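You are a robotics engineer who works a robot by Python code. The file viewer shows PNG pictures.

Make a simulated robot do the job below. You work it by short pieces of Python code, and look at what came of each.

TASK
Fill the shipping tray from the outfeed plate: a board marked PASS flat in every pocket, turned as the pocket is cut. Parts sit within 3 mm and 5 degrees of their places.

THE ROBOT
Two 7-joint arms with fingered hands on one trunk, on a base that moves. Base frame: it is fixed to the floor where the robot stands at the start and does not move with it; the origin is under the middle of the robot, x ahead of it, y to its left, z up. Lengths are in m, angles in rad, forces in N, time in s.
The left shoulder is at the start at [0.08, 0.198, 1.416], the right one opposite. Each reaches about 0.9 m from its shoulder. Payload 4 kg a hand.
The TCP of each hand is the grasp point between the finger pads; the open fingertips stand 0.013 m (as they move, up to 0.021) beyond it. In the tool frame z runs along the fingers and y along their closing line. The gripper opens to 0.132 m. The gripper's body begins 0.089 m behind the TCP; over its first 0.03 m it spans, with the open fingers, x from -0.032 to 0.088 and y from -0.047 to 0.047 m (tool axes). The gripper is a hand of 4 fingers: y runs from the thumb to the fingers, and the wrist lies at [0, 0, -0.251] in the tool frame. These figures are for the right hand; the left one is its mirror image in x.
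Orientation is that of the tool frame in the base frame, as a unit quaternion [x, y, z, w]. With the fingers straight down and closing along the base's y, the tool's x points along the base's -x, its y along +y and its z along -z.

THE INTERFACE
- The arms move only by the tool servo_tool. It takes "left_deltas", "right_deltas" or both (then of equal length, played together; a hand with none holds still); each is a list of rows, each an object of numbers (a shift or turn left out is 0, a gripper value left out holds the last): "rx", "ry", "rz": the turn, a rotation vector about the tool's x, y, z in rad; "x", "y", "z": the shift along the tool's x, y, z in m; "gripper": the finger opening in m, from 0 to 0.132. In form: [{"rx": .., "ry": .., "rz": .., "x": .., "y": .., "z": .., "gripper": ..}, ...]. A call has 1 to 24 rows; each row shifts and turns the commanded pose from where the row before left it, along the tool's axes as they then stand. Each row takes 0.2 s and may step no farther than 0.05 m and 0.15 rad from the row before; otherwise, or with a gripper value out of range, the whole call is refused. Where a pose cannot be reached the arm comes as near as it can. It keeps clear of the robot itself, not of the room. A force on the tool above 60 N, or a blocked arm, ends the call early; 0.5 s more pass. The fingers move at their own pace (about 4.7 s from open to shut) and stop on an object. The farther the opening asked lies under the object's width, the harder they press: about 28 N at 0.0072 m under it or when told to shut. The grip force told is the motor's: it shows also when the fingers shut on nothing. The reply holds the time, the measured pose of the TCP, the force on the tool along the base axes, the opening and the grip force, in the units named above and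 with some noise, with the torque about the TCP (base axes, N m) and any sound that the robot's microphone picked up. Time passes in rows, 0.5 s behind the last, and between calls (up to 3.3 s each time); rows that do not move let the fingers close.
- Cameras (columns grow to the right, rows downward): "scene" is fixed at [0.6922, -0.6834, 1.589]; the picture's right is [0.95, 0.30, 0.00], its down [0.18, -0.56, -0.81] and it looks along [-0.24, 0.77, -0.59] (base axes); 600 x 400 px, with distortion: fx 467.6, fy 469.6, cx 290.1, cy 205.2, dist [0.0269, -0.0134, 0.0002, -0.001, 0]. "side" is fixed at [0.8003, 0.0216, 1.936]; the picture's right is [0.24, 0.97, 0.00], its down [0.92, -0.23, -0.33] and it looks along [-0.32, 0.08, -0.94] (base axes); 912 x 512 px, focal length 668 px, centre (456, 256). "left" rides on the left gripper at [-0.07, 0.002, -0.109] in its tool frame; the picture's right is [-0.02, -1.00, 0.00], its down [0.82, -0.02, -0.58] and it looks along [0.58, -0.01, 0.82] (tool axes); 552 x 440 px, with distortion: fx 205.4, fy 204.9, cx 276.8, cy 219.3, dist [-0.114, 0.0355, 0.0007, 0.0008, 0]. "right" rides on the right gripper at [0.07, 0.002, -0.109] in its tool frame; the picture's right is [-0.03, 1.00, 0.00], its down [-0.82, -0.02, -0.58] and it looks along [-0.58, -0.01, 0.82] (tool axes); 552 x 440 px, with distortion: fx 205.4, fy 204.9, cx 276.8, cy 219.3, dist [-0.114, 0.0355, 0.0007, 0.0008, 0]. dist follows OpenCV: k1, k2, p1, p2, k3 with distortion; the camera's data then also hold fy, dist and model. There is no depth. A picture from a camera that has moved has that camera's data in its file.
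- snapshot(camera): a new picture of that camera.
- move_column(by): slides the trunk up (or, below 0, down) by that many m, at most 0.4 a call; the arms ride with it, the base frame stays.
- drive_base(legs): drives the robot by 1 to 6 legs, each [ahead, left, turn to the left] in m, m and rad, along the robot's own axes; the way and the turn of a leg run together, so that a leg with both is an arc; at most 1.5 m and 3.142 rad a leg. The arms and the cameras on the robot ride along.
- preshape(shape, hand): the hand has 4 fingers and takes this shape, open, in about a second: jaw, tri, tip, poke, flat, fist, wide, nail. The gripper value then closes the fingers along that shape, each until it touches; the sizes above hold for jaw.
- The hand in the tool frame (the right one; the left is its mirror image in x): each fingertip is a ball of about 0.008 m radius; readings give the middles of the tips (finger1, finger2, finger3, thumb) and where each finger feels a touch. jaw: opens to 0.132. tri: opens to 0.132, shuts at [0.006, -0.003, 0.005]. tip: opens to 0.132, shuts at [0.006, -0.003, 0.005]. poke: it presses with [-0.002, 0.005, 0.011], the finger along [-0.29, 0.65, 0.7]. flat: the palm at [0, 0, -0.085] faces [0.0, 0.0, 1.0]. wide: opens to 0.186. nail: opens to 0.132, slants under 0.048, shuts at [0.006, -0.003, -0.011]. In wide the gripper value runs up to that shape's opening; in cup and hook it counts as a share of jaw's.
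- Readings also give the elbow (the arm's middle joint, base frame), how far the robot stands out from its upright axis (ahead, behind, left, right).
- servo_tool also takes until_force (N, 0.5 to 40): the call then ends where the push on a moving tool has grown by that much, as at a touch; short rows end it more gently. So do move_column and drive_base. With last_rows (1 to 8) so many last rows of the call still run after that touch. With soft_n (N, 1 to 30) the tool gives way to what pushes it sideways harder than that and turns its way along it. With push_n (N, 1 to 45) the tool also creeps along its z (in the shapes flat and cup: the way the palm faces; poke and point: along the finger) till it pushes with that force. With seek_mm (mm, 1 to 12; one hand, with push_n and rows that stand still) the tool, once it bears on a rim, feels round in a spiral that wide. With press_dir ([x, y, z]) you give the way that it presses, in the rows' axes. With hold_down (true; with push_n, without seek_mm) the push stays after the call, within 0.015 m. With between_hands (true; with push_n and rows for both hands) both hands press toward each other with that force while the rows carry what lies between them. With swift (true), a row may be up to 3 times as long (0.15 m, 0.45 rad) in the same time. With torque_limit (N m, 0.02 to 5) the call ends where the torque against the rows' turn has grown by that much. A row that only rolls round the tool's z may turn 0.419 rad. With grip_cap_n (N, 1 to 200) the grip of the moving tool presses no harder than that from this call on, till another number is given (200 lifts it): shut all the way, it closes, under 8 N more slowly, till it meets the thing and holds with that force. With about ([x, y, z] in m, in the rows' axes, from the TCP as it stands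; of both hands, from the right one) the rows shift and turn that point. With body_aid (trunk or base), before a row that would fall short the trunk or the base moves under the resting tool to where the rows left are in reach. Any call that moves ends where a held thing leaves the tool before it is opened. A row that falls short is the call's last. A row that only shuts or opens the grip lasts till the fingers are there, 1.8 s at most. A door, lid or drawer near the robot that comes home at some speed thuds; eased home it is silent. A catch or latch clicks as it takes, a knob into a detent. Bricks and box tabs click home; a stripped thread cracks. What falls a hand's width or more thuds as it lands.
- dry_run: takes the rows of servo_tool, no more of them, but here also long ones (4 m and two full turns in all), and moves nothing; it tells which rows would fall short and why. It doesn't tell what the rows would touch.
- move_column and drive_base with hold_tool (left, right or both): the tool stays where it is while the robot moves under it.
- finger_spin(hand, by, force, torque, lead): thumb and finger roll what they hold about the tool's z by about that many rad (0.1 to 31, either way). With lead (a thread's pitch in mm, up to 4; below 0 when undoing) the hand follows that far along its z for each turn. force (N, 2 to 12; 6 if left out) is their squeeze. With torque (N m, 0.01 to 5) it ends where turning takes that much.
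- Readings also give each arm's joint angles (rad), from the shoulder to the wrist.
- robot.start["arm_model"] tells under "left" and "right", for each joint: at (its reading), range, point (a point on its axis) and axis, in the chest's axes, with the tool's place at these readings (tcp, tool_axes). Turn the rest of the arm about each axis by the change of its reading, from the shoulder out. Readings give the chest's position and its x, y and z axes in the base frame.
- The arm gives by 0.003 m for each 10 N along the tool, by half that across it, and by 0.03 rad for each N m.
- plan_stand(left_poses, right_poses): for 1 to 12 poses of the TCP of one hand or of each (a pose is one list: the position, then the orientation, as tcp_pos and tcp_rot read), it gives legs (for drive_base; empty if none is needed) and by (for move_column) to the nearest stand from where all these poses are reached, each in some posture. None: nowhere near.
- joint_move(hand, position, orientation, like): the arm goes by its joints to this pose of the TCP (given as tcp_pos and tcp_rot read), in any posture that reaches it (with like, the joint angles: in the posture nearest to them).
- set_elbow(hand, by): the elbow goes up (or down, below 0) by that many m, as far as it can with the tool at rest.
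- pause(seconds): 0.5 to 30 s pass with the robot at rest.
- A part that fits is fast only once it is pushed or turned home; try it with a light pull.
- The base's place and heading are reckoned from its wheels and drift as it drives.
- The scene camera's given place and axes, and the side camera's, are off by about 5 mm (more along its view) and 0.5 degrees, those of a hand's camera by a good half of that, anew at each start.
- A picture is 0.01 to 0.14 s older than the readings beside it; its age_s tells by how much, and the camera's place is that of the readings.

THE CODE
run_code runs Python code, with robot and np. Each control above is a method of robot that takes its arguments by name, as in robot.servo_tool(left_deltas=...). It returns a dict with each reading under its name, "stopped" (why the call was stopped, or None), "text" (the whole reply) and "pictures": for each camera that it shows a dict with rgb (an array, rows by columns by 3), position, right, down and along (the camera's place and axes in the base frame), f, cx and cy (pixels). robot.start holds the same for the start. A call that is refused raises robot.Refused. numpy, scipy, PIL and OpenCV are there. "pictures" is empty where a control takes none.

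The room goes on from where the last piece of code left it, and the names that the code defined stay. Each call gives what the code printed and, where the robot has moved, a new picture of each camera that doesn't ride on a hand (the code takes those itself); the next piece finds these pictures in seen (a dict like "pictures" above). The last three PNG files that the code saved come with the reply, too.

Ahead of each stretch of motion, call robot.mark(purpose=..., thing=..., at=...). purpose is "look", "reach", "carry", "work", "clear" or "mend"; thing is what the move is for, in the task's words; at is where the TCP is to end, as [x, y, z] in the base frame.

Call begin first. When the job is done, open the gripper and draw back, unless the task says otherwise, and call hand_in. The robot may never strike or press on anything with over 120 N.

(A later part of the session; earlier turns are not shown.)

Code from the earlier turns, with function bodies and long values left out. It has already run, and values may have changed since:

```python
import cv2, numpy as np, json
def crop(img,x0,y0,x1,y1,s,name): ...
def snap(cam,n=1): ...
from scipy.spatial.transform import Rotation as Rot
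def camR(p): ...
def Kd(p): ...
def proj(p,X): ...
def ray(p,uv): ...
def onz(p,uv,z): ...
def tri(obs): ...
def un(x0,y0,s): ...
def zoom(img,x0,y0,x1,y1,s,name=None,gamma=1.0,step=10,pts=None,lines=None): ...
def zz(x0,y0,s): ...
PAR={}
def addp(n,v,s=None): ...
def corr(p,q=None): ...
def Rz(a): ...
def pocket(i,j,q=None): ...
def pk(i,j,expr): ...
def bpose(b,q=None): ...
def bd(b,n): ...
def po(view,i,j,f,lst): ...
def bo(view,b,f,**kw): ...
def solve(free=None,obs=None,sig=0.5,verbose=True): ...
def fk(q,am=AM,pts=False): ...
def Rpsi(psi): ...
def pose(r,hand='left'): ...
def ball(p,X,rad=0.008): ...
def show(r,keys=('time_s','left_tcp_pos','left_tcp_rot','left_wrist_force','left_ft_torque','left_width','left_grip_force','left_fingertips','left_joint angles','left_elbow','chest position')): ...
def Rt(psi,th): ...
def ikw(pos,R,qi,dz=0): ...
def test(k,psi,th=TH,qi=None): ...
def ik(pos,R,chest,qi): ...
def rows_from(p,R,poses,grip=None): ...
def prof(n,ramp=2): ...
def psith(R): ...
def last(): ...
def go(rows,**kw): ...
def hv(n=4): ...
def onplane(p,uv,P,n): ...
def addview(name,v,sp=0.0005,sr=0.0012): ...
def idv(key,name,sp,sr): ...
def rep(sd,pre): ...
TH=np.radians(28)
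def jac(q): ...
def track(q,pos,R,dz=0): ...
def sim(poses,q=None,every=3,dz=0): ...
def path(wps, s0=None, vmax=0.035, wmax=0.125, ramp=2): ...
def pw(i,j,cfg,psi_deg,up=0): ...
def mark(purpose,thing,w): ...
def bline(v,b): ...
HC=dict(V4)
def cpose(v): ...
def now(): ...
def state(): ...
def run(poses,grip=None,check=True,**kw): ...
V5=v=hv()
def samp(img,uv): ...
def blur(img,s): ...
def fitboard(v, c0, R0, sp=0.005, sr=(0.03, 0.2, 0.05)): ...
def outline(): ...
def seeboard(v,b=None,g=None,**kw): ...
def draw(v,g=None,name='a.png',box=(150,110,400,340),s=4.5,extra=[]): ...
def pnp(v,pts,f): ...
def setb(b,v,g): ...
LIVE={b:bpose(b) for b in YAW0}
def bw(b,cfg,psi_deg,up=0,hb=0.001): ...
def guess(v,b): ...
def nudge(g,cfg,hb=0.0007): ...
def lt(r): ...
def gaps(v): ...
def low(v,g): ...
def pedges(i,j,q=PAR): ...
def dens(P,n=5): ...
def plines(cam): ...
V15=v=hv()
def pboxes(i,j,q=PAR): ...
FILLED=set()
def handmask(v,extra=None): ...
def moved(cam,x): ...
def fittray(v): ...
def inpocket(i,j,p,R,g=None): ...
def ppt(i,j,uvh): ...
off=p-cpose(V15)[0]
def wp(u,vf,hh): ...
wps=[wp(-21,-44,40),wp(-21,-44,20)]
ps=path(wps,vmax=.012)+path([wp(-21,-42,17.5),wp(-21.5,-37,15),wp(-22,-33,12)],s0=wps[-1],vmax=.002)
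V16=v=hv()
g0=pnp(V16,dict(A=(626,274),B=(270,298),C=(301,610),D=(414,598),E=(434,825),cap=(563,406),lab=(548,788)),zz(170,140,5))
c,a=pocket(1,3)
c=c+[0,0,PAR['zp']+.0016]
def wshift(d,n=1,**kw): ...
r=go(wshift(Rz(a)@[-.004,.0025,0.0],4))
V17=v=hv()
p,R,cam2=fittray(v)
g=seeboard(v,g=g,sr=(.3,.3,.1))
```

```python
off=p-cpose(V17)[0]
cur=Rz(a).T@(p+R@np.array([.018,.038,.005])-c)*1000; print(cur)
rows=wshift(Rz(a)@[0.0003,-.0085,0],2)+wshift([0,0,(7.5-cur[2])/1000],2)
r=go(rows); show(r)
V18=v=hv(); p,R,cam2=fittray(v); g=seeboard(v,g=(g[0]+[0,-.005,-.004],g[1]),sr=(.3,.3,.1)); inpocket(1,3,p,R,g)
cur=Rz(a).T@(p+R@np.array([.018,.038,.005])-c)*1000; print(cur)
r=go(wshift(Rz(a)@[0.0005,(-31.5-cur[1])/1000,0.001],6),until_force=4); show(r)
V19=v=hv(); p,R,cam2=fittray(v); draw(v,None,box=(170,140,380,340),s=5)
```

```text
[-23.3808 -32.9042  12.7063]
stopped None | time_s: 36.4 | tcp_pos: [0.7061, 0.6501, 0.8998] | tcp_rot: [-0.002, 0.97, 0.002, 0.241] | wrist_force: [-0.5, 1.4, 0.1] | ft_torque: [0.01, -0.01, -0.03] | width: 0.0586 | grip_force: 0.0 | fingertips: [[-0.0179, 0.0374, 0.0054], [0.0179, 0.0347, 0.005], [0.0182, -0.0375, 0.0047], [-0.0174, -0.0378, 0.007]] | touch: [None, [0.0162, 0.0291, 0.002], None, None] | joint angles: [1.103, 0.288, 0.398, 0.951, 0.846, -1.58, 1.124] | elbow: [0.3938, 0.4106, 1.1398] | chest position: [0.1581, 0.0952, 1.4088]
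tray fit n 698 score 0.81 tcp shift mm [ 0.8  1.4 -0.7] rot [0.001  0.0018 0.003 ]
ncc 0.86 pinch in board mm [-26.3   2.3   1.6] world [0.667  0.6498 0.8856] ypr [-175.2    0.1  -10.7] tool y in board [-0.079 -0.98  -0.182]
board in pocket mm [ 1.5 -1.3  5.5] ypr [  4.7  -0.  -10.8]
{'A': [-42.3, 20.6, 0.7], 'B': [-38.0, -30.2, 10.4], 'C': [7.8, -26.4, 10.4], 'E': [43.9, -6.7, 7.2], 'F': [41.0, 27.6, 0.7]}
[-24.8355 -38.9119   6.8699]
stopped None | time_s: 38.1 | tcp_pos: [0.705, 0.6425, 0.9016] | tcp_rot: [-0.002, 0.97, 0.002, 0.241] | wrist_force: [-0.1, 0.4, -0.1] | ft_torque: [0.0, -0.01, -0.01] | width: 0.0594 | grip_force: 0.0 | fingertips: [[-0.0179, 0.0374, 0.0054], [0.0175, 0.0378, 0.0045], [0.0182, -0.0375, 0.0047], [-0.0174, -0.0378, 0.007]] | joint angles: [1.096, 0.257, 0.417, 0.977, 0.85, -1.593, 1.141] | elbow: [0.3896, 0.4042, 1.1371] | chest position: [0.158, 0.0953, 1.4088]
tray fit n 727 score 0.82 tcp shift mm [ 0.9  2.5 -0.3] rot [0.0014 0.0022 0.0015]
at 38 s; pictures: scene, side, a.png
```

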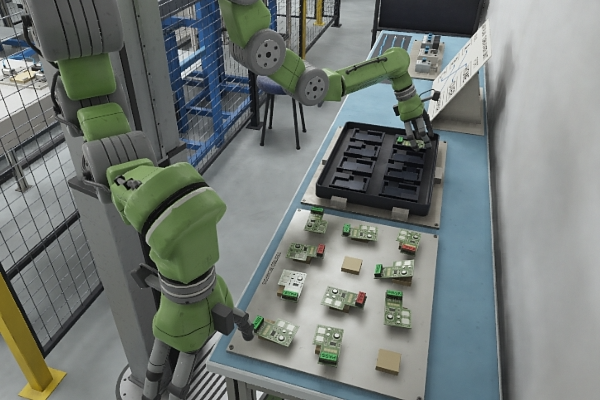

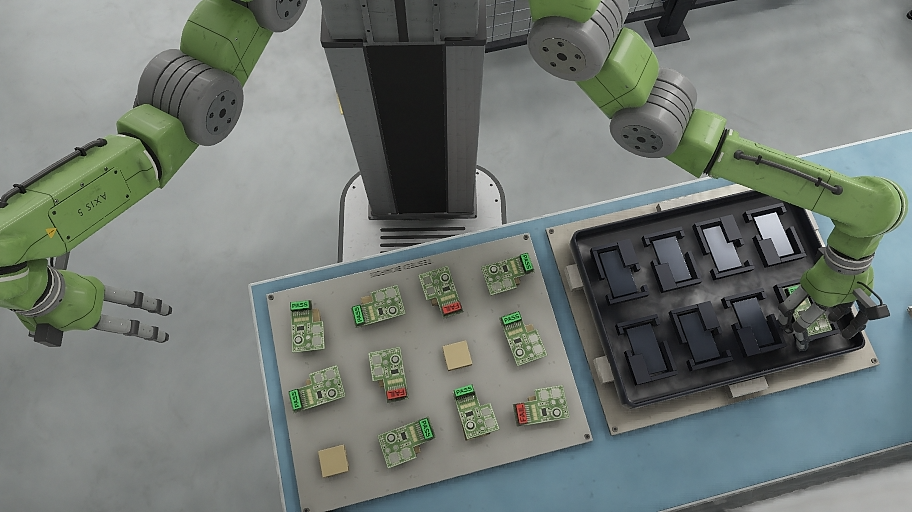

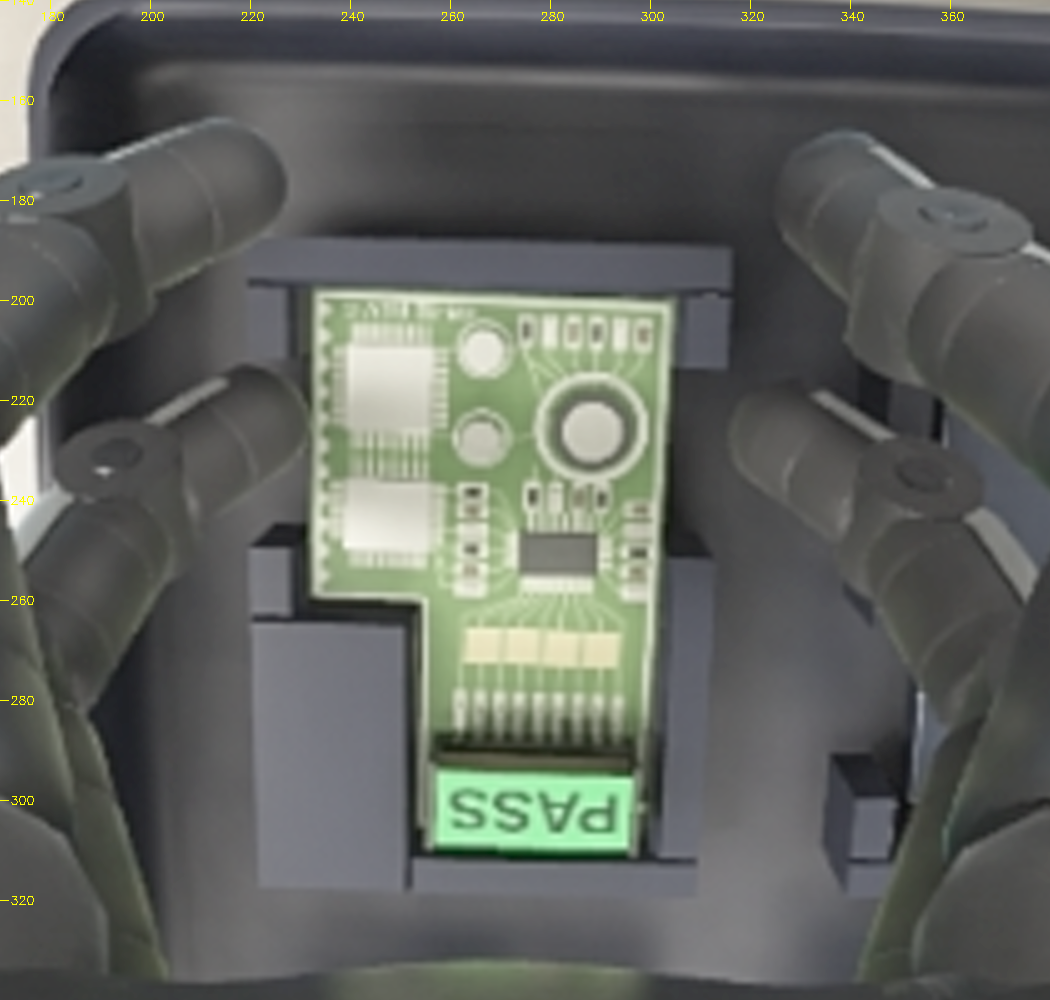

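```python
def pguess(i,j,p,R):
    c,a=pocket(i,j); return R.T@(c+[0,0,PAR['zp']+.0016]-p),R.T@Rz(a)
g=seeboard(V19,g=pguess(1,3,p,R),sr=(.2,.2,.1)); inpocket(1,3,p,R,g)
gg=seeboard(V5,'b12'); cam=corr(HC)
for uv in [(497,852),(757,845),(753,960),(497,958),(510,838),(748,840)]:
    X=onplane(cam,g3_:=zz(180,155,6)(*uv),gg[0]+gg[1]@[0,0,.011],gg[1][:,2])[0]; print((gg[1].T@(X-gg[0])*1000).round(1))
PIN=np.array([-0.018,0,0.005]); GP=np.array([0.031,0.0085,0.008])
def toolfor(c,Rb,cfg,psi_deg,rel,up=0):
    e=Rot.from_matrix(Rb).as_euler('ZYX'); a=e[0]+(np.pi if cfg=='C' else 0); a+=2*np.pi*np.round((np.radians(psi_deg)-a)/(2*np.pi))
    assert abs(a-np.radians(psi_deg))<.3
    return np.r_[c+Rb@GP+[0,0,up],a,np.radians(rel)+e[1]*(1 if cfg=='C' else -1)]
def bw(b,cfg,psi_deg,rel,up=0): return toolfor(*LIVE[b],cfg,psi_deg,rel,up)
def pw(i,j,cfg,psi_deg,rel,up=0,pitch=8):
    c,a=pocket(i,j); w=toolfor(c+[0,0,PAR['zp']+.0016],Rz(a),cfg,psi_deg,rel); w[2]=PAR['zw']+.008+up; w[4]+=np.radians(pitch)*(-1 if cfg=='C' else 1); return w
SEQ=[('b21','C',-84,-8,(1,2),-180),('b10','C',-266,-15,(0,3),-180),('b01','C',-268,-8,(1,0),-180),('b22','D',-178,-12,(1,1),-180),('b00','D',-188,-12,(0,2),-180),('b03','C',-87,-8,(0,1),-180),('b13','D',-175,-10,(0,0),-180)]
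CH=np.array(last()['chest position'])
q=np.array(last()['left_joint angles']); s,_=state()
for b,cfg,p1,rel,(i,j),p2 in SEQ:
    print(b,i,j)
    for w in [bw(b,cfg,p1,rel,.045),bw(b,cfg,p1,rel),pw(i,j,cfg,p2,rel,.04),pw(i,j,cfg,p2,rel)]:
        q=sim(path([w],s),q,0); s=w
```

```text
ncc 0.84 pinch in board mm [-23.7   4.9   7. ] world [0.6686 0.6468 0.8813] ypr [179.4  -0.8  -1. ] tool y in board [ 0.016 -1.    -0.016]
board in pocket mm [-0.2  0.6  1.7] ypr [-0.8 -1.  -1.1]
{'A': [-41.6, 27.1, 0.5], 'B': [-42.3, -24.9, 1.5], 'C': [3.7, -25.5, 2.3], 'E': [41.5, -9.0, 2.6], 'F': [42.0, 26.0, 1.9]}
ncc 1.00 pinch in board mm [-24.3   0.3   1.1] world [0.6068 0.083  0.8736] ypr [86.5  0.  -0. ] tool y in board [-0.001 -1.    -0.004]
[25.  -7.1 11. ]
[23.7 23.2 11. ]
[38.8 23.5 11. ]
[38.9 -7.  11. ]
[23.2 -5.6 11. ]
[23.1 22.1 11. ]
b21 1 2
19 [-0.37  0.35  0.54  0.82  0.71 -2.27  1.49] err 0.000 back 0.131 w 0.566 elbz 1.175
2 [-0.37  0.4   0.41  0.79  0.6  -2.08  1.39] err 0.000 back 0.139 w 0.585 elbz 1.165
17 [ 0.89  0.28  0.34  1.26  0.84 -2.02 -1.53] err 0.000 back 0.106 w 0.524 elbz 1.131
2 [ 0.89  0.3   0.25  1.21  0.77 -1.87 -1.63] err 0.000 back 0.108 w 0.542 elbz 1.124
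b10 0 3
23 [-0.66  0.5   0.22  1.03  0.74 -1.86 -1.58] err 0.000 back 0.141 w 0.574 elbz 1.160
2 [-0.66  0.54  0.13  0.95  0.66 -1.68 -1.69] err 0.000 back 0.145 w 0.593 elbz 1.156
25 [ 1.3   0.15  0.36  1.39  1.06 -2.09 -1.86] err 0.000 back 0.084 w 0.495 elbz 1.114
2 [ 1.3   0.17  0.27  1.35  0.98 -1.94 -1.98] err 0.000 back 0.085 w 0.515 elbz 1.107
b01 1 0
22 [-0.73 -0.07  0.51  1.51  0.93 -2.31 -1.28] err 0.000 back 0.068 w 0.450 elbz 1.105
2 [-0.73 -0.04  0.39  1.48  0.8  -2.11 -1.41] err 0.000 back 0.072 w 0.474 elbz 1.096
15 [ 0.51 -0.05  0.47  1.54  0.79 -2.09 -1.12] err 0.000 back 0.069 w 0.447 elbz 1.103
2 [ 0.51 -0.04  0.38  1.51  0.7  -1.93 -1.22] err 0.000 back 0.072 w 0.469 elbz 1.096
b22 1 1
10 [-0.43 -0.2   0.39  1.69  0.16 -1.71 -0.38] err 0.000 back 0.046 w 0.428 elbz 1.086
2 [-0.43 -0.18  0.31  1.61  0.09 -1.54 -0.4 ] err 0.000 back 0.050 w 0.458 elbz 1.082
12 [ 0.69 -0.02  0.54  1.43  0.95 -2.41 -1.11] err 0.000 back 0.074 w 0.462 elbz 1.113
2 [ 0.69  0.01  0.42  1.42  0.83 -2.23 -1.23] err 0.000 back 0.078 w 0.482 elbz 1.104
b00 0 2
19 [-0.99  0.09  0.55  1.22  0.58 -2.19  0.24] err 0.000 back 0.085 w 0.502 elbz 1.129
2 [-1.    0.12  0.45  1.18  0.48 -2.01  0.16] err 0.000 back 0.088 w 0.524 elbz 1.120
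21 [ 1.1  -0.19  0.59  1.59  1.05 -2.52 -1.43] err 0.000 back 0.062 w 0.420 elbz 1.103
2 [ 1.1  -0.15  0.44  1.59  0.91 -2.33 -1.57] err 0.000 back 0.066 w 0.442 elbz 1.093
b03 0 1
14 [-0.08 -0.89  0.94  1.78  0.78 -2.41  1.23] err 0.000 back -0.053 w 0.314 elbz 1.137
2 [-0.08 -0.81  0.79  1.75  0.66 -2.23  1.12] err 0.000 back -0.044 w 0.348 elbz 1.124
14 [ 0.92 -0.34  0.58  1.75  0.96 -2.21 -1.43] err 0.000 back 0.043 w 0.383 elbz 1.096
2 [ 0.92 -0.31  0.47  1.72  0.86 -2.04 -1.55] err 0.000 back 0.046 w 0.408 elbz 1.089
b13 0 0
10 [-0.13 -0.49  0.69  1.75  0.73 -2.24 -0.35] err 0.000 back -0.002 w 0.365 elbz 1.103
2 [-0.13 -0.45  0.56  1.71  0.62 -2.05 -0.45] err 0.000 back 0.004 w 0.395 elbz 1.095
7 [ 0.59 -0.61  0.72  1.84  1.   -2.5  -0.95] err 0.000 back -0.002 w 0.336 elbz 1.108
2 [ 0.59 -0.54  0.56  1.84  0.86 -2.32 -1.08] err 0.000 back 0.005 w 0.363 elbz 1.098
at 38 s; pictures: none, as the robot has not moved
```

```python
GP=np.array([0.031,0.0082,0.008])
s0,_=state(); print(s0)
w=bw('b21','C',-84,-8,.03)
mark('reach','board marked PASS (far row, second)',bw('b21','C',-84,-8))
ps=path([s0+[0,0,.03,0,0],[.71,.58,.975,-.2,.38],[.70,.30,.965,-.9,.08],w+[0,.03,.03,.05,0],w],vmax=.04); print(len(ps)); sim(ps,every=5)
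r=run(ps,[.060]*3+[.042]*(len(ps)-3))
V20=v=hv(); g=seeboard(v,g=guess(v,'b21')); draw(v,g,box=(130,40,420,300),s=3.5)
```

```text
[0.7241 0.6416 0.9048 0.0053 0.4876]
20
0 [ 1.09  0.25  0.44  0.99  0.86 -1.63  1.18] err 0.000 back 0.096 w 0.554 elbz 1.140
5 [ 0.86 -0.02  0.76  1.19  1.05 -2.25  1.37] err 0.000 back 0.075 w 0.477 elbz 1.142
10 [ 0.37 -0.18  0.88  1.24  1.03 -2.46  1.5 ] err 0.000 back 0.050 w 0.447 elbz 1.140
15 [-0.15  0.06  0.79  1.01  0.89 -2.49  1.62] err 0.000 back 0.087 w 0.504 elbz 1.158
19 [-0.37  0.37  0.48  0.83  0.68 -2.21  1.46] err 0.000 back 0.134 w 0.572 elbz 1.170
miss mm [4.1 1.5 0.7] rot [ 0.004  0.002 -0.002]
stopped None | time_s: 43.4 | tcp_pos: [0.7063, 0.0204, 0.9184] | tcp_rot: [0.666, 0.742, 0.048, -0.053] | wrist_force: [-0.6, -0.6, -0.4] | ft_torque: [0.04, -0.01, 0.02] | width: 0.0416 | grip_force: 0.0 | fingertips: [[-0.0183, 0.0292, 0.0053], [0.0182, 0.0286, 0.0045], [0.0181, -0.0294, 0.0059], [-0.018, -0.0288, 0.0049]] | joint angles: [-0.361, 0.337, 0.553, 0.775, 0.656, -2.187, 1.442] | elbow: [0.4506, 0.1541, 1.1761] | chest position: [0.1586, 0.0931, 1.4125]
ncc 0.90 pinch in board mm [32.3  5.6 38.3] world [ 0.7197 -0.0277  0.8735] ypr [96.3 -0.3 -0.4] tool y in board [-0.004 -1.    -0.009]
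at 43 s; pictures: scene, side, a.png
```

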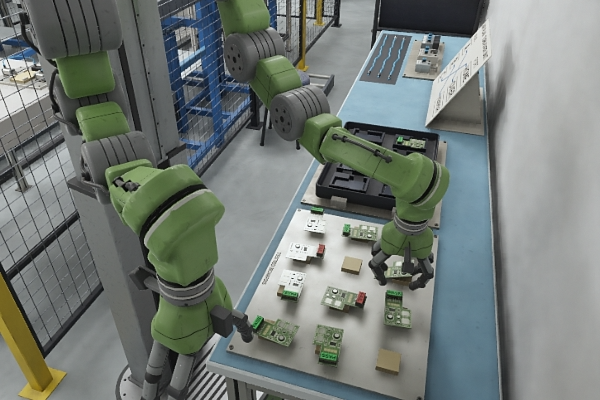

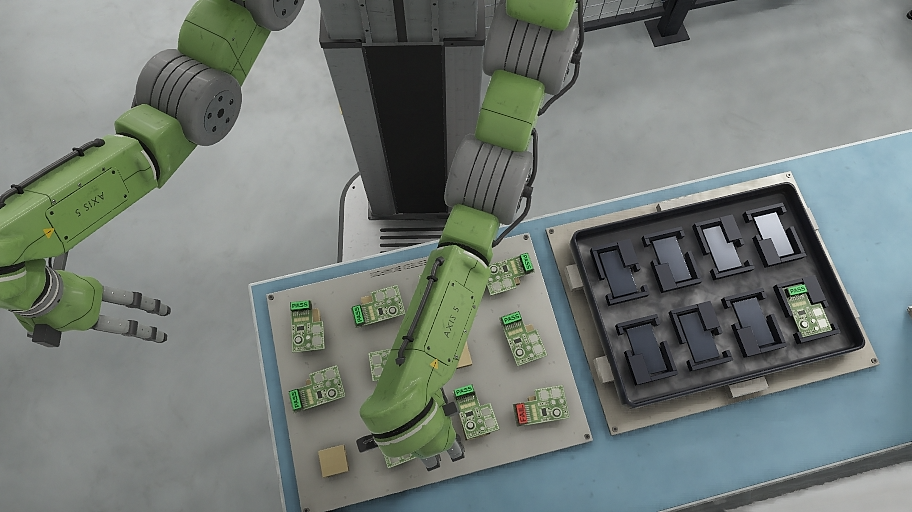

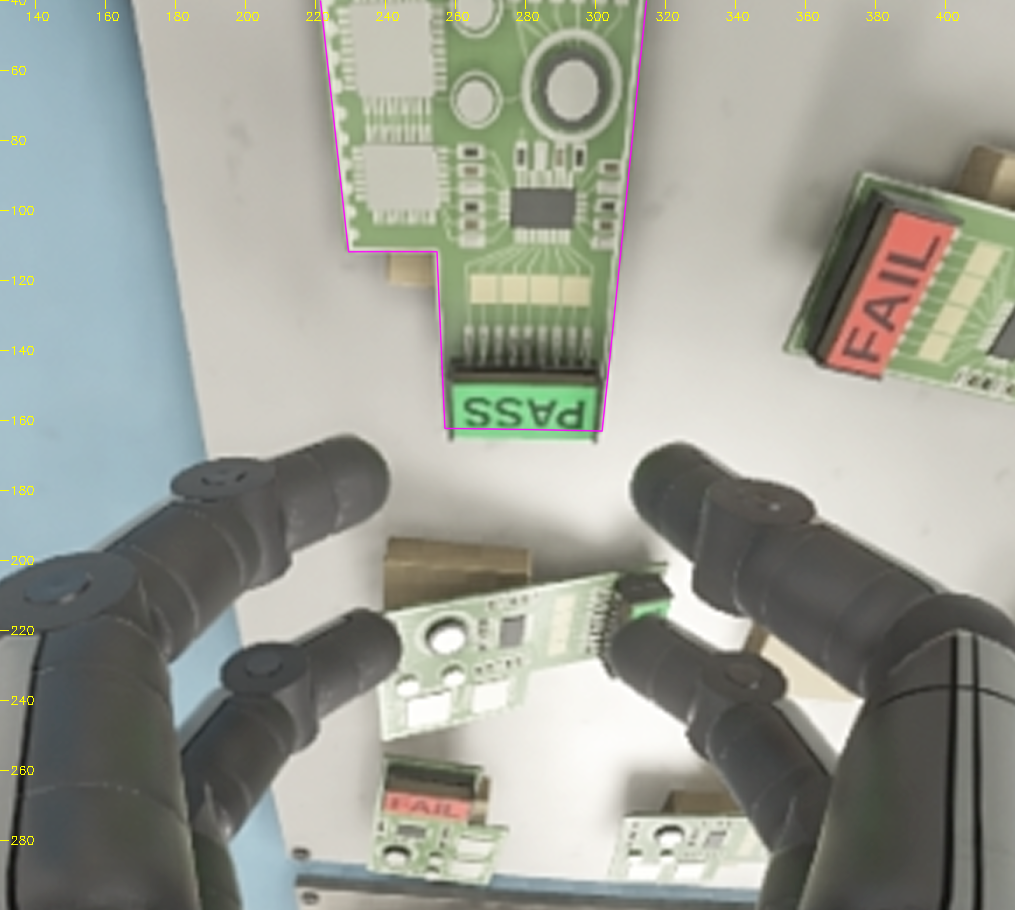

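```python
setb('b21',v,g)
r=run(path([bw('b21','C',-84,-8,.014),bw('b21','C',-84,-8,.0005)],vmax=.01))
V21=v=hv(); g=seeboard(v,g=guess(v,'b21')); draw(v,g,box=(150,0,400,260),s=3.5)
```

```text
miss mm [-2.8 -0.2 -0.7] rot [-0.002  0.001 -0.001]
stopped None | time_s: 44.9 | tcp_pos: [0.7021, 0.0191, 0.8894] | tcp_rot: [0.667, 0.742, 0.046, -0.052] | wrist_force: [0.9, 0.1, -0.2] | ft_torque: [-0.02, -0.04, 0.03] | width: 0.0416 | grip_force: 0.0 | fingertips: [[-0.0183, 0.0292, 0.0053], [0.0182, 0.0286, 0.0045], [0.0181, -0.0294, 0.0059], [-0.018, -0.0288, 0.0049]] | joint angles: [-0.367, 0.356, 0.478, 0.759, 0.593, -2.068, 1.386] | elbow: [0.4471, 0.1537, 1.1687] | chest position: [0.1584, 0.093, 1.4125]
ncc 0.90 pinch in board mm [30.3  9.8  8.4] world [ 0.7186 -0.027   0.8729] ypr [96.3 -0.4 -1. ] tool y in board [-0.001 -1.    -0.019]
at 45 s; pictures: scene, side, a.png
```

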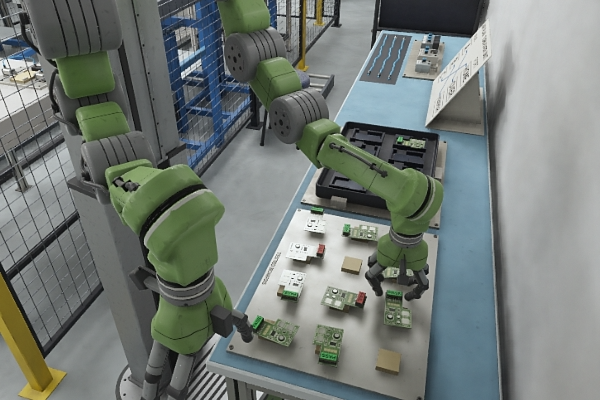

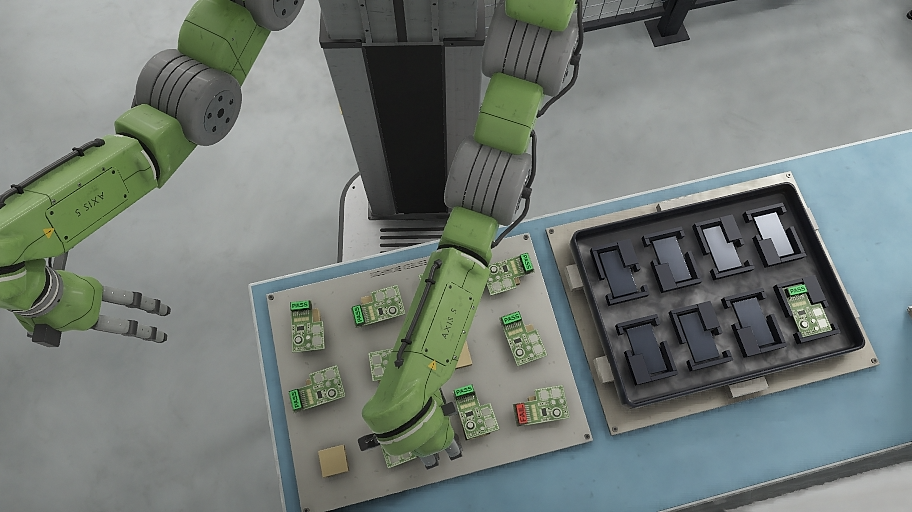

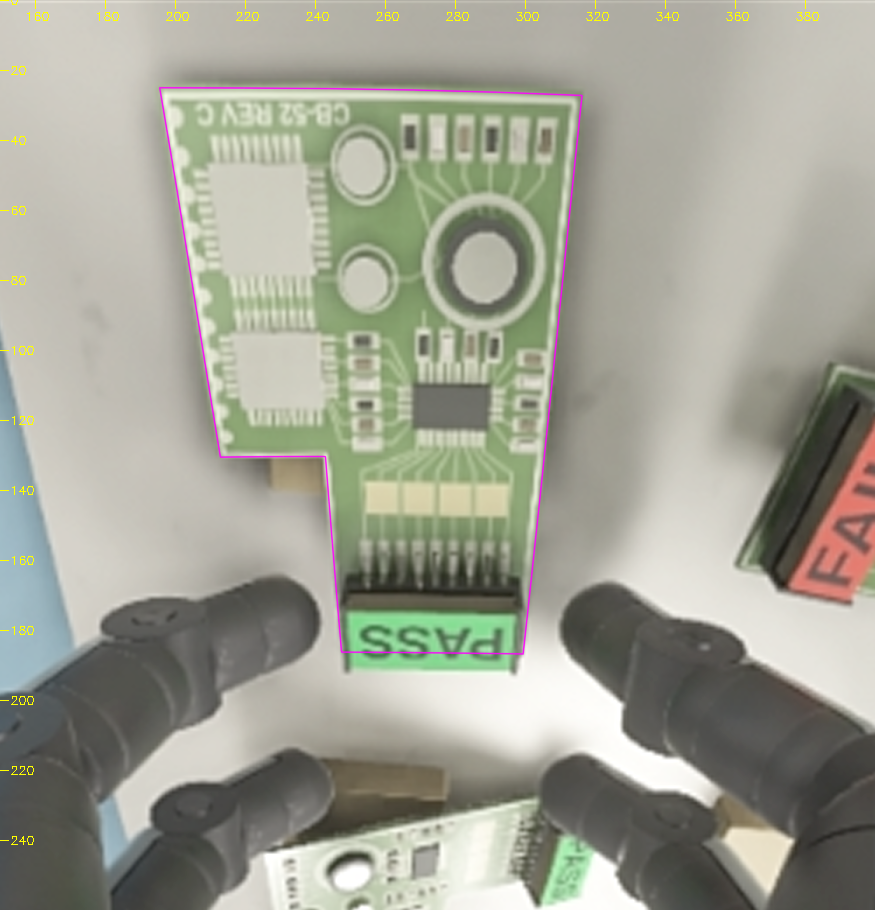

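```python
def nudge(g):
    d=g[0]+g[1]@GP-PIN; return dict(x=float(d[0]),y=float(d[1]),z=float(d[2]))
r=go([dict(nudge(g),gripper=.038),dict(gripper=0.024),dict(),dict()],grip_cap_n=14); lt(r)
V22=v=hv(); g=seeboard(v,g=g); draw(v,g,box=(150,0,400,260),s=3.5)
def touches(r,g):
    for t,f in zip(r.get('left_touch') or [],r['left_fingertips']):
        if t is not None: print('  touch in board',(g[1].T@(np.array(t)-g[0])*1000).round(1),'from ball centre',(g[1].T@(np.array(t)-f)*1000).round(1))
touches(r,g)
```

```text
time_s: 46.8
left_tcp_pos: [0.7044, 0.0204, 0.8877]
left_tcp_rot: [0.667, 0.742, 0.045, -0.051]
left_wrist_force: [0.6, 0.5, -0.5]
left_mean force: [-0.28, -0.14, -0.01]
left_ft_torque: [0.01, -0.04, -0.01]
left_width: 0.0243
left_grip_force: 1.5
left_fingertips: [[-0.0188, 0.0224, 0.0048], [0.0182, 0.0149, 0.0037], [0.0181, -0.0139, 0.0042], [-0.0181, -0.021, 0.0055]]
left_touch: [[-0.0177, 0.0159, 0.0049], -, -, [-0.0178, -0.0147, 0.0043]]
left_joint angles: [-0.363, 0.361, 0.473, 0.756, 0.59, -2.061, 1.379]
stops so far: 1
ncc 0.87 pinch in board mm [31.2  8.7  7.9] world [ 0.7194 -0.0272  0.8743] ypr [95.4  0.1 -0.9] tool y in board [ 0.013 -1.    -0.018]
  touch in board [31.7 -7.2  7.8] from ball centre [1.  6.5 0.2]
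  touch in board [31.2 23.4  8.9] from ball centre [ 0.2 -6.3  1.1]
at 47 s; pictures: scene, side, a.png
```

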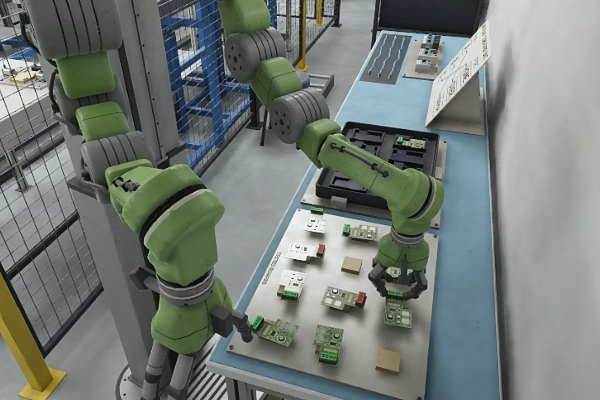

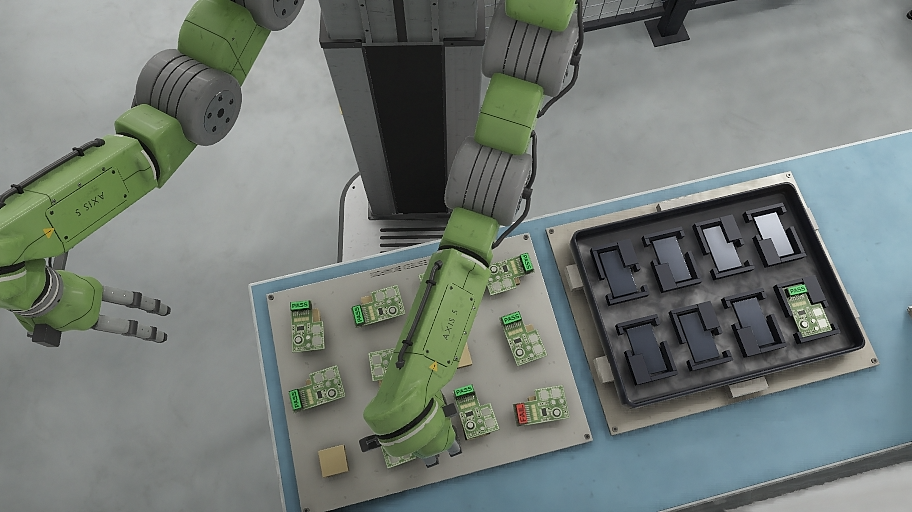

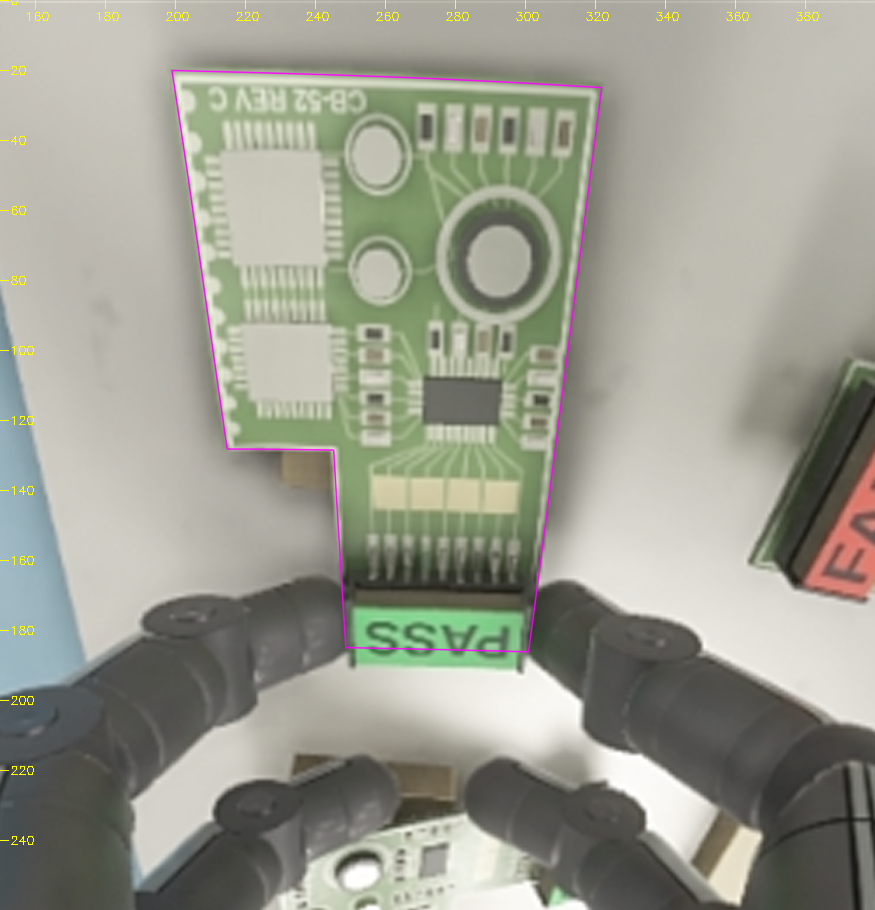

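```python
v=hv(); g=seeboard(v,g=g)
mark('carry','board marked PASS to the far row, third pocket',pw(1,2,'C',-180,-8))
s0,_=state()
r=run(path([s0+[0,0,.010,0,0]],vmax=.004))
V23=v=hv(); g1=seeboard(v,g=g); touches(r,g1); draw(v,g1,box=(150,0,400,260),s=3.5)
s=snap('scene',4); zoom(s['rgb'],350,255,450,345,8,'b.png',0.7)
```

```text
ncc 0.87 pinch in board mm [31.2  8.7  7.9] world [ 0.7194 -0.0272  0.8743] ypr [95.4  0.1 -0.9] tool y in board [ 0.013 -1.    -0.018]
miss mm [-0.7 -0.1  0.1] rot [-0.001  0.001 -0.   ]
stopped None | time_s: 48.3 | tcp_pos: [0.7056, 0.0215, 0.8993] | tcp_rot: [0.666, 0.743, 0.046, -0.051] | wrist_force: [-0.4, -0.2, -0.9] | ft_torque: [0.03, 0.02, 0.01] | width: 0.025 | grip_force: 3.0 | fingertips: [[-0.0188, 0.0224, 0.0048], [0.0178, 0.0183, 0.0036], [0.0176, -0.0154, 0.0034], [-0.0181, -0.021, 0.0055]] | touch: [[-0.0182, 0.0148, 0.0052], None, None, [-0.018, -0.0153, 0.005]] | joint angles: [-0.361, 0.346, 0.51, 0.764, 0.614, -2.107, 1.4] | elbow: [0.4506, 0.1566, 1.172] | chest position: [0.1586, 0.093, 1.4125]
ncc 0.84 pinch in board mm [31.7  8.9  7.7] world [ 0.7188 -0.0262  0.8798] ypr [95.6 -8.5  0. ] tool y in board [ 0.009 -1.    -0.003]
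  touch in board [31.6 -5.9  7.5] from ball centre [ 0.5  7.6 -0.4]
  touch in board [31.5 24.2  7.8] from ball centre [ 0.2 -5.7  0.5]
at 48 s; pictures: scene, side, a.png, b.png
```

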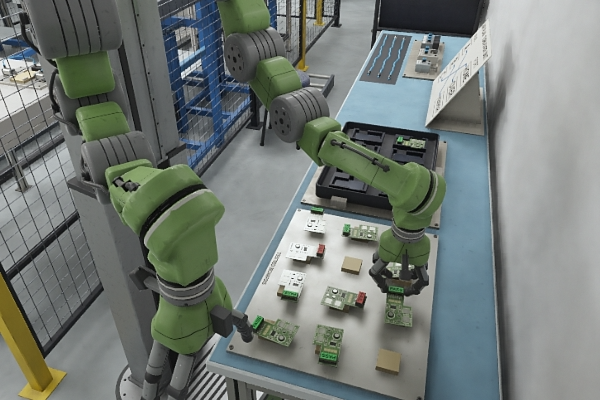

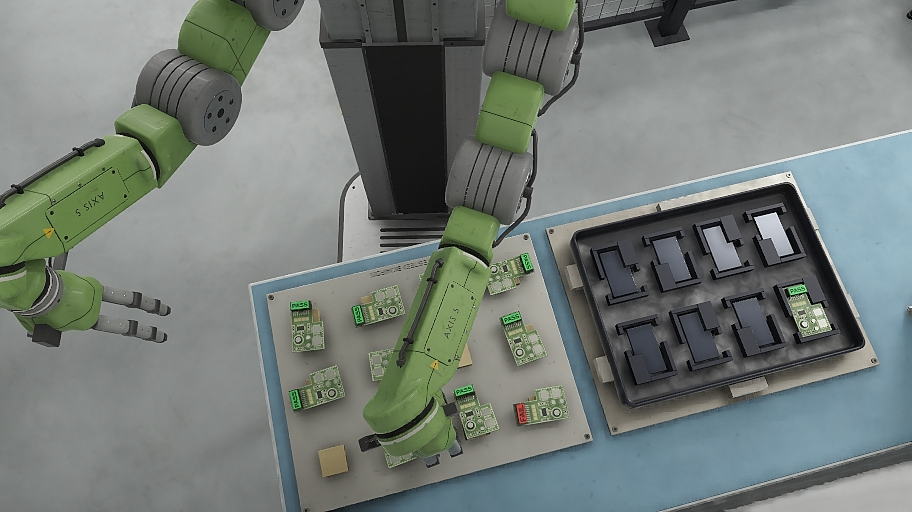

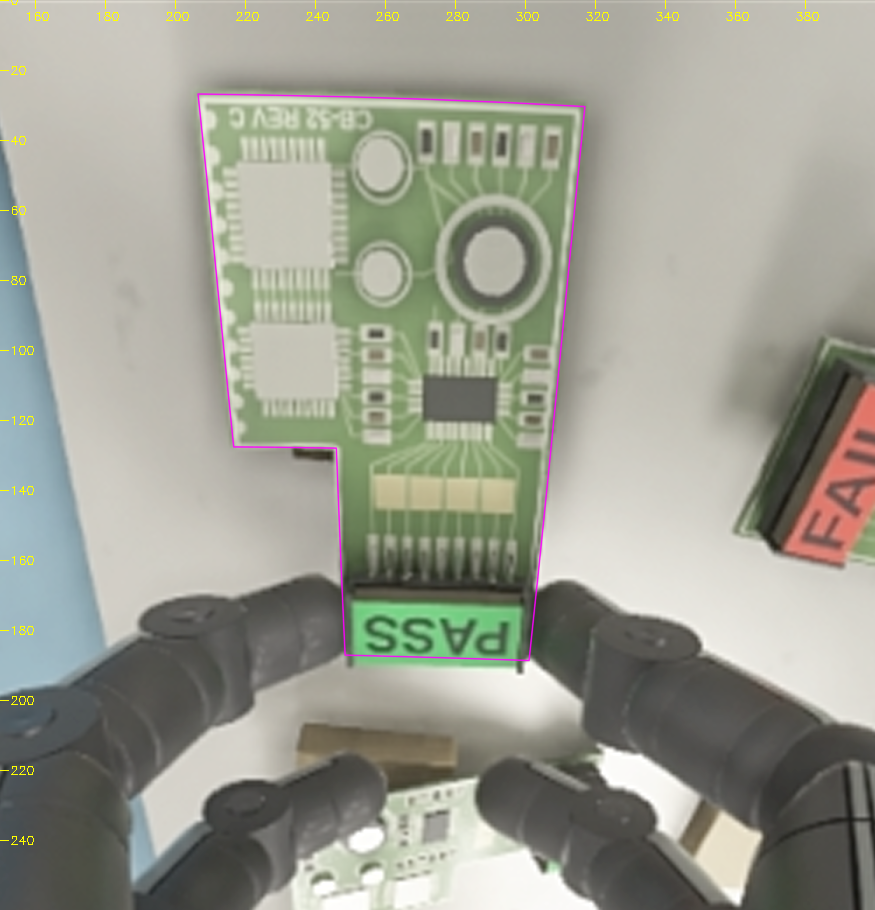

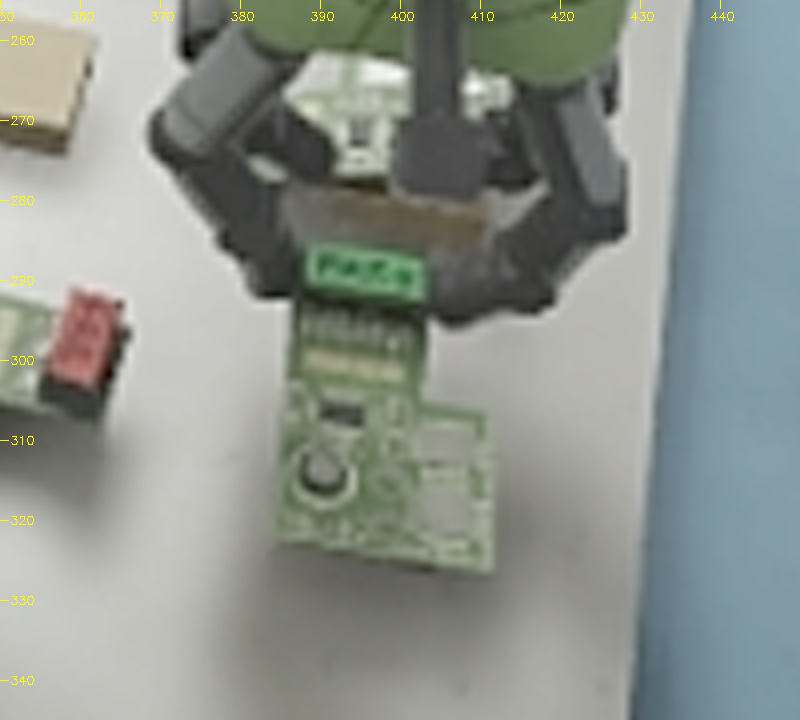

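```python
r=go([dict(gripper=0.0),dict(),dict()],grip_cap_n=18); lt(r)
V24=v=hv(); g2=seeboard(v,g=g1); touches(r,g2); draw(v,g2,box=(150,0,400,260),s=3.5)
```

```text
time_s: 49.2
left_tcp_pos: [0.7055, 0.0215, 0.8993]
left_tcp_rot: [0.666, 0.743, 0.046, -0.051]
left_wrist_force: [0.5, 0.5, 0.1]
left_mean force: [0.05, 0.05, -0.12]
left_ft_torque: [-0.02, 0.0, 0.01]
left_width: 0.0204
left_grip_force: 17.8
left_fingertips: [[-0.0175, 0.0212, 0.0051], [0.0178, 0.0057, 0.0], [0.0183, -0.0043, 0.0005], [-0.0181, -0.0205, 0.0046]]
left_touch: [[-0.018, 0.0158, 0.0046], -, -, [-0.0184, -0.016, 0.0056]]
left_joint angles: [-0.361, 0.346, 0.51, 0.764, 0.614, -2.107, 1.4]
stops so far: 1
ncc 0.84 pinch in board mm [31.7  9.2  7.4] world [ 0.719  -0.0262  0.8802] ypr [95.8 -8.4  0.2] tool y in board [ 0.006 -1.     0.001]
  touch in board [31.8 -6.6  7.8] from ball centre [-0.5  5.4  0.5]
  touch in board [31.2 25.2  6.8] from ball centre [-0.3 -4.5 -1. ]
at 49 s; pictures: scene, side, a.png
```

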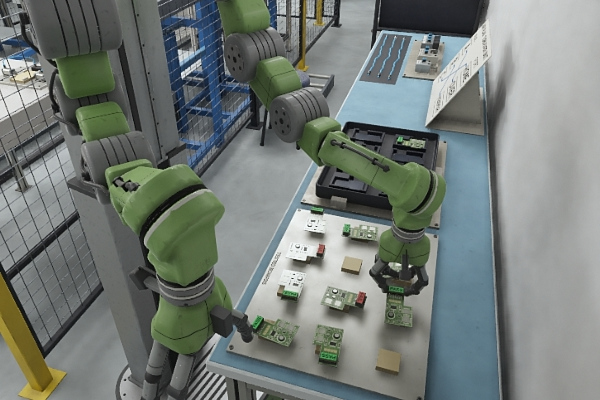

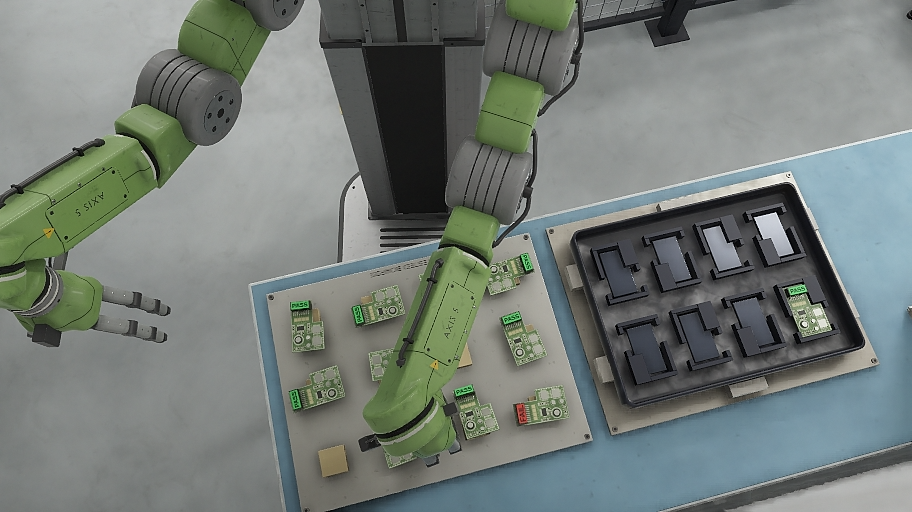

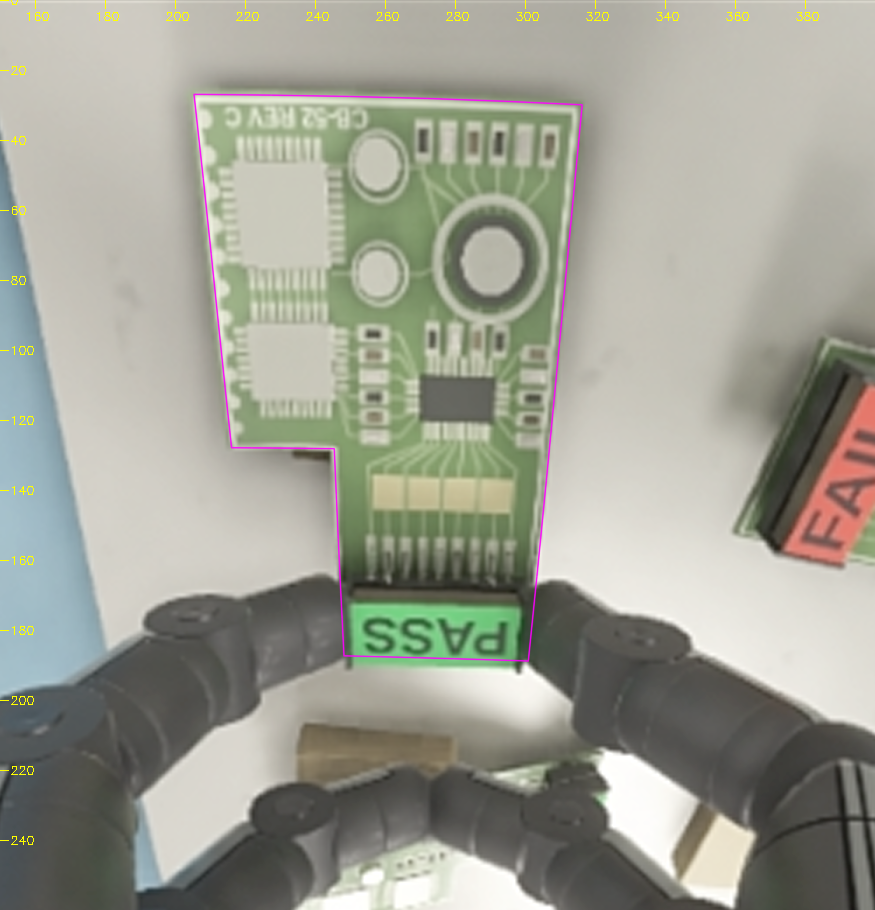

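```python
s0,_=state()
r=run(path([s0+[0,0,.022,0,0]],vmax=.008))
V25=v=hv(); g3=seeboard(v,g=g2); touches(r,g3); draw(v,g3,box=(150,0,400,260),s=3)
```

```text
miss mm [-0.9 -0.7  0.4] rot [-0.     0.001 -0.   ]
stopped None | time_s: 50.5 | tcp_pos: [0.7046, 0.0195, 0.9222] | tcp_rot: [0.666, 0.743, 0.046, -0.05] | wrist_force: [-0.1, 0.7, -0.2] | ft_torque: [0.0, 0.01, -0.03] | width: 0.0203 | grip_force: 18.4 | fingertips: [[-0.0175, 0.0212, 0.0051], [0.0178, 0.0057, 0.0], [0.0183, -0.0043, 0.0005], [-0.0181, -0.0205, 0.0046]] | touch: [[-0.0181, 0.0162, 0.0048], None, None, [-0.0175, -0.0148, 0.0053]] | joint angles: [-0.365, 0.319, 0.581, 0.773, 0.663, -2.192, 1.447] | elbow: [0.4496, 0.1569, 1.1769] | chest position: [0.1585, 0.093, 1.4125]
ncc 0.83 pinch in board mm [31.7  9.1  7.5] world [ 0.7181 -0.0269  0.9026] ypr [95.8 -8.2  0.3] tool y in board [ 0.006 -1.     0.003]
  touch in board [31.7 -7.1  7.7] from ball centre [-0.6  5.   0.3]
  touch in board [32.1 23.9  7.1] from ball centre [ 0.6 -5.7 -0.7]
at 51 s; pictures: scene, side, a.png
```

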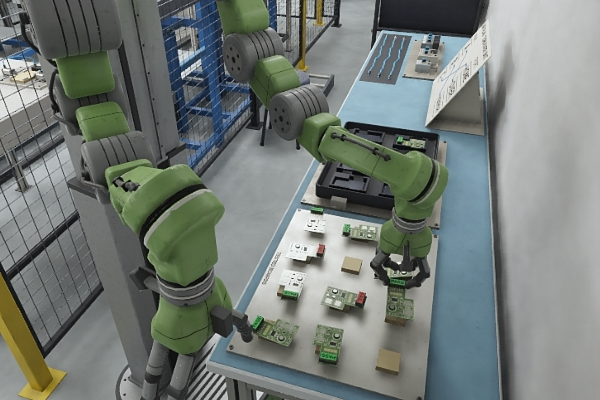

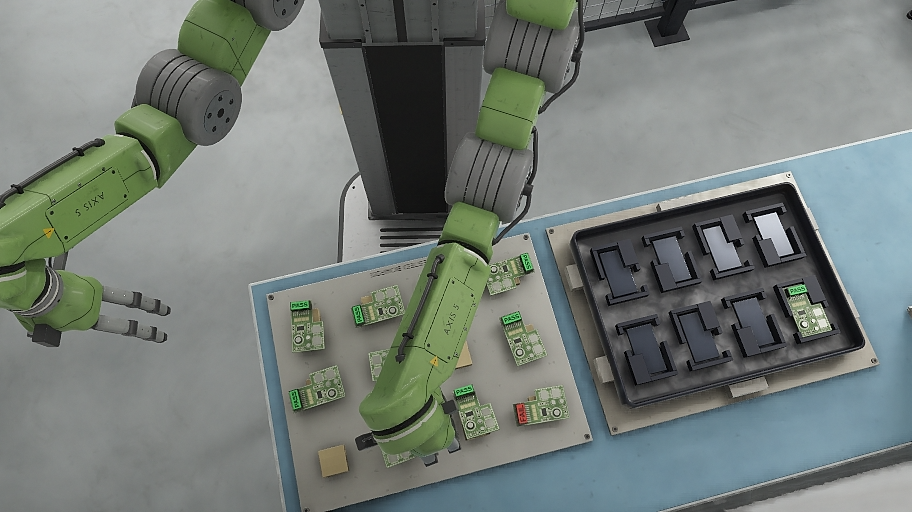

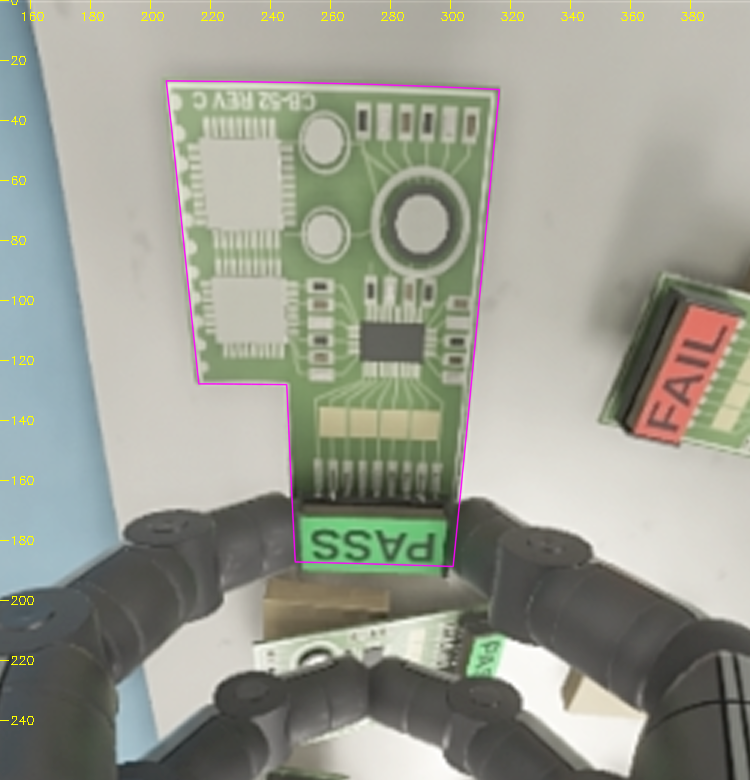

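```python
def place_w(i,j,g,psi_deg=-180,up=0,pitch=-7.5):
    c,a=pocket(i,j); Rb=Rz(a)@Rot.from_euler('y',np.radians(pitch)).as_matrix(); R=Rb@g[1].T
    ps,th=psith(R); ps+=2*np.pi*np.round((np.radians(psi_deg)-ps)/(2*np.pi)); R=Rt(ps,th)
    x=c+R@(PIN-g[0]); x[2]=PAR['zw']+.008+up
    return np.r_[x,ps,th]
def look(i,j,g,name='a.png'):
    v=hv(); g=seeboard(v,g=g); FILLED.add((i,j)); p,R,cam2=fittray(v); inpocket(i,j,p,R,g)
    print('pinch above wall mm',round(((p+R@PIN)[2]-PAR['zw'])*1000,1))
    draw(v,g,name,box=(60,0,500,320),s=3,extra=plines(cam2)); return v,g,p,R
s0,_=state(); w=place_w(1,2,g3,up=.018); print(s0,w)
ps=path([s0+[0,.025,.025,-.05,0],[.705,.30,.95,-2.4,-.14],w+[0,-.03,.024,.03,0],w+[0,0,.008,0,0],w],vmax=.035); print(len(ps)); sim(ps,every=5)
r=run(ps)
v,g,p,R=look(1,2,g3)
```

```text
[ 0.706   0.0023  0.9146 -1.4637 -0.137 ] [ 0.7     0.5668  0.9128 -3.1324 -0.1242]
19
0 [-0.35  0.3   0.62  0.78  0.69 -2.24  1.45] err 0.000 back 0.124 w 0.562 elbz 1.177
5 [-0.06 -0.    0.74  1.16  0.77 -2.4   0.77] err 0.000 back 0.077 w 0.485 elbz 1.141
10 [ 0.35 -0.01  0.6   1.37  0.8  -2.34 -0.24] err 0.000 back 0.076 w 0.465 elbz 1.122
15 [ 0.74  0.25  0.39  1.25  0.85 -2.23 -1.19] err 0.000 back 0.108 w 0.517 elbz 1.134
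18 [ 0.84  0.41  0.25  1.11  0.76 -2.05 -1.49] err 0.000 back 0.122 w 0.559 elbz 1.145
miss mm [-1.6  0.1 -1.8] rot [ 0.002 -0.004  0.004]
stopped None | time_s: 55.7 | tcp_pos: [0.7131, 0.5667, 0.9179] | tcp_rot: [0.998, 0.006, 0.064, -0.002] | wrist_force: [-0.5, 0.0, -0.9] | ft_torque: [0.01, 0.01, -0.02] | width: 0.0203 | grip_force: 17.8 | fingertips: [[-0.0175, 0.0212, 0.0051], [0.0178, 0.0057, 0.0], [0.0183, -0.0043, 0.0005], [-0.0181, -0.0205, 0.0046]] | touch: [[-0.0189, 0.016, 0.0046], None, None, [-0.018, -0.0152, 0.0052]] | joint angles: [0.853, 0.351, 0.353, 1.047, 0.744, -2.014, -1.515] | elbow: [0.4331, 0.3857, 1.1503] | chest position: [0.1569, 0.0949, 1.4125]
ncc 0.75 pinch in board mm [31.6  9.3  7.6] world [0.6682 0.5575 0.8992] ypr [ 0.2 -8.  -0.5] tool y in board [ 0.009 -1.    -0.013]
tray fit n 1099 score 0.75 tcp shift mm [ 0.1  2.4 -1.6] rot [-0.0022 -0.004  -0.0023]
board in pocket mm [-1.3  2.4 17.9] ypr [-0.2 -8.2 -0.7]
{'A': [-42.5, 28.5, 11.7], 'B': [-42.8, -23.5, 12.3], 'C': [2.8, -23.6, 18.8], 'E': [40.0, -6.8, 24.0], 'F': [40.2, 28.2, 23.6]}
pinch above wall mm 22.5
at 56 s; pictures: scene, side, a.png
```

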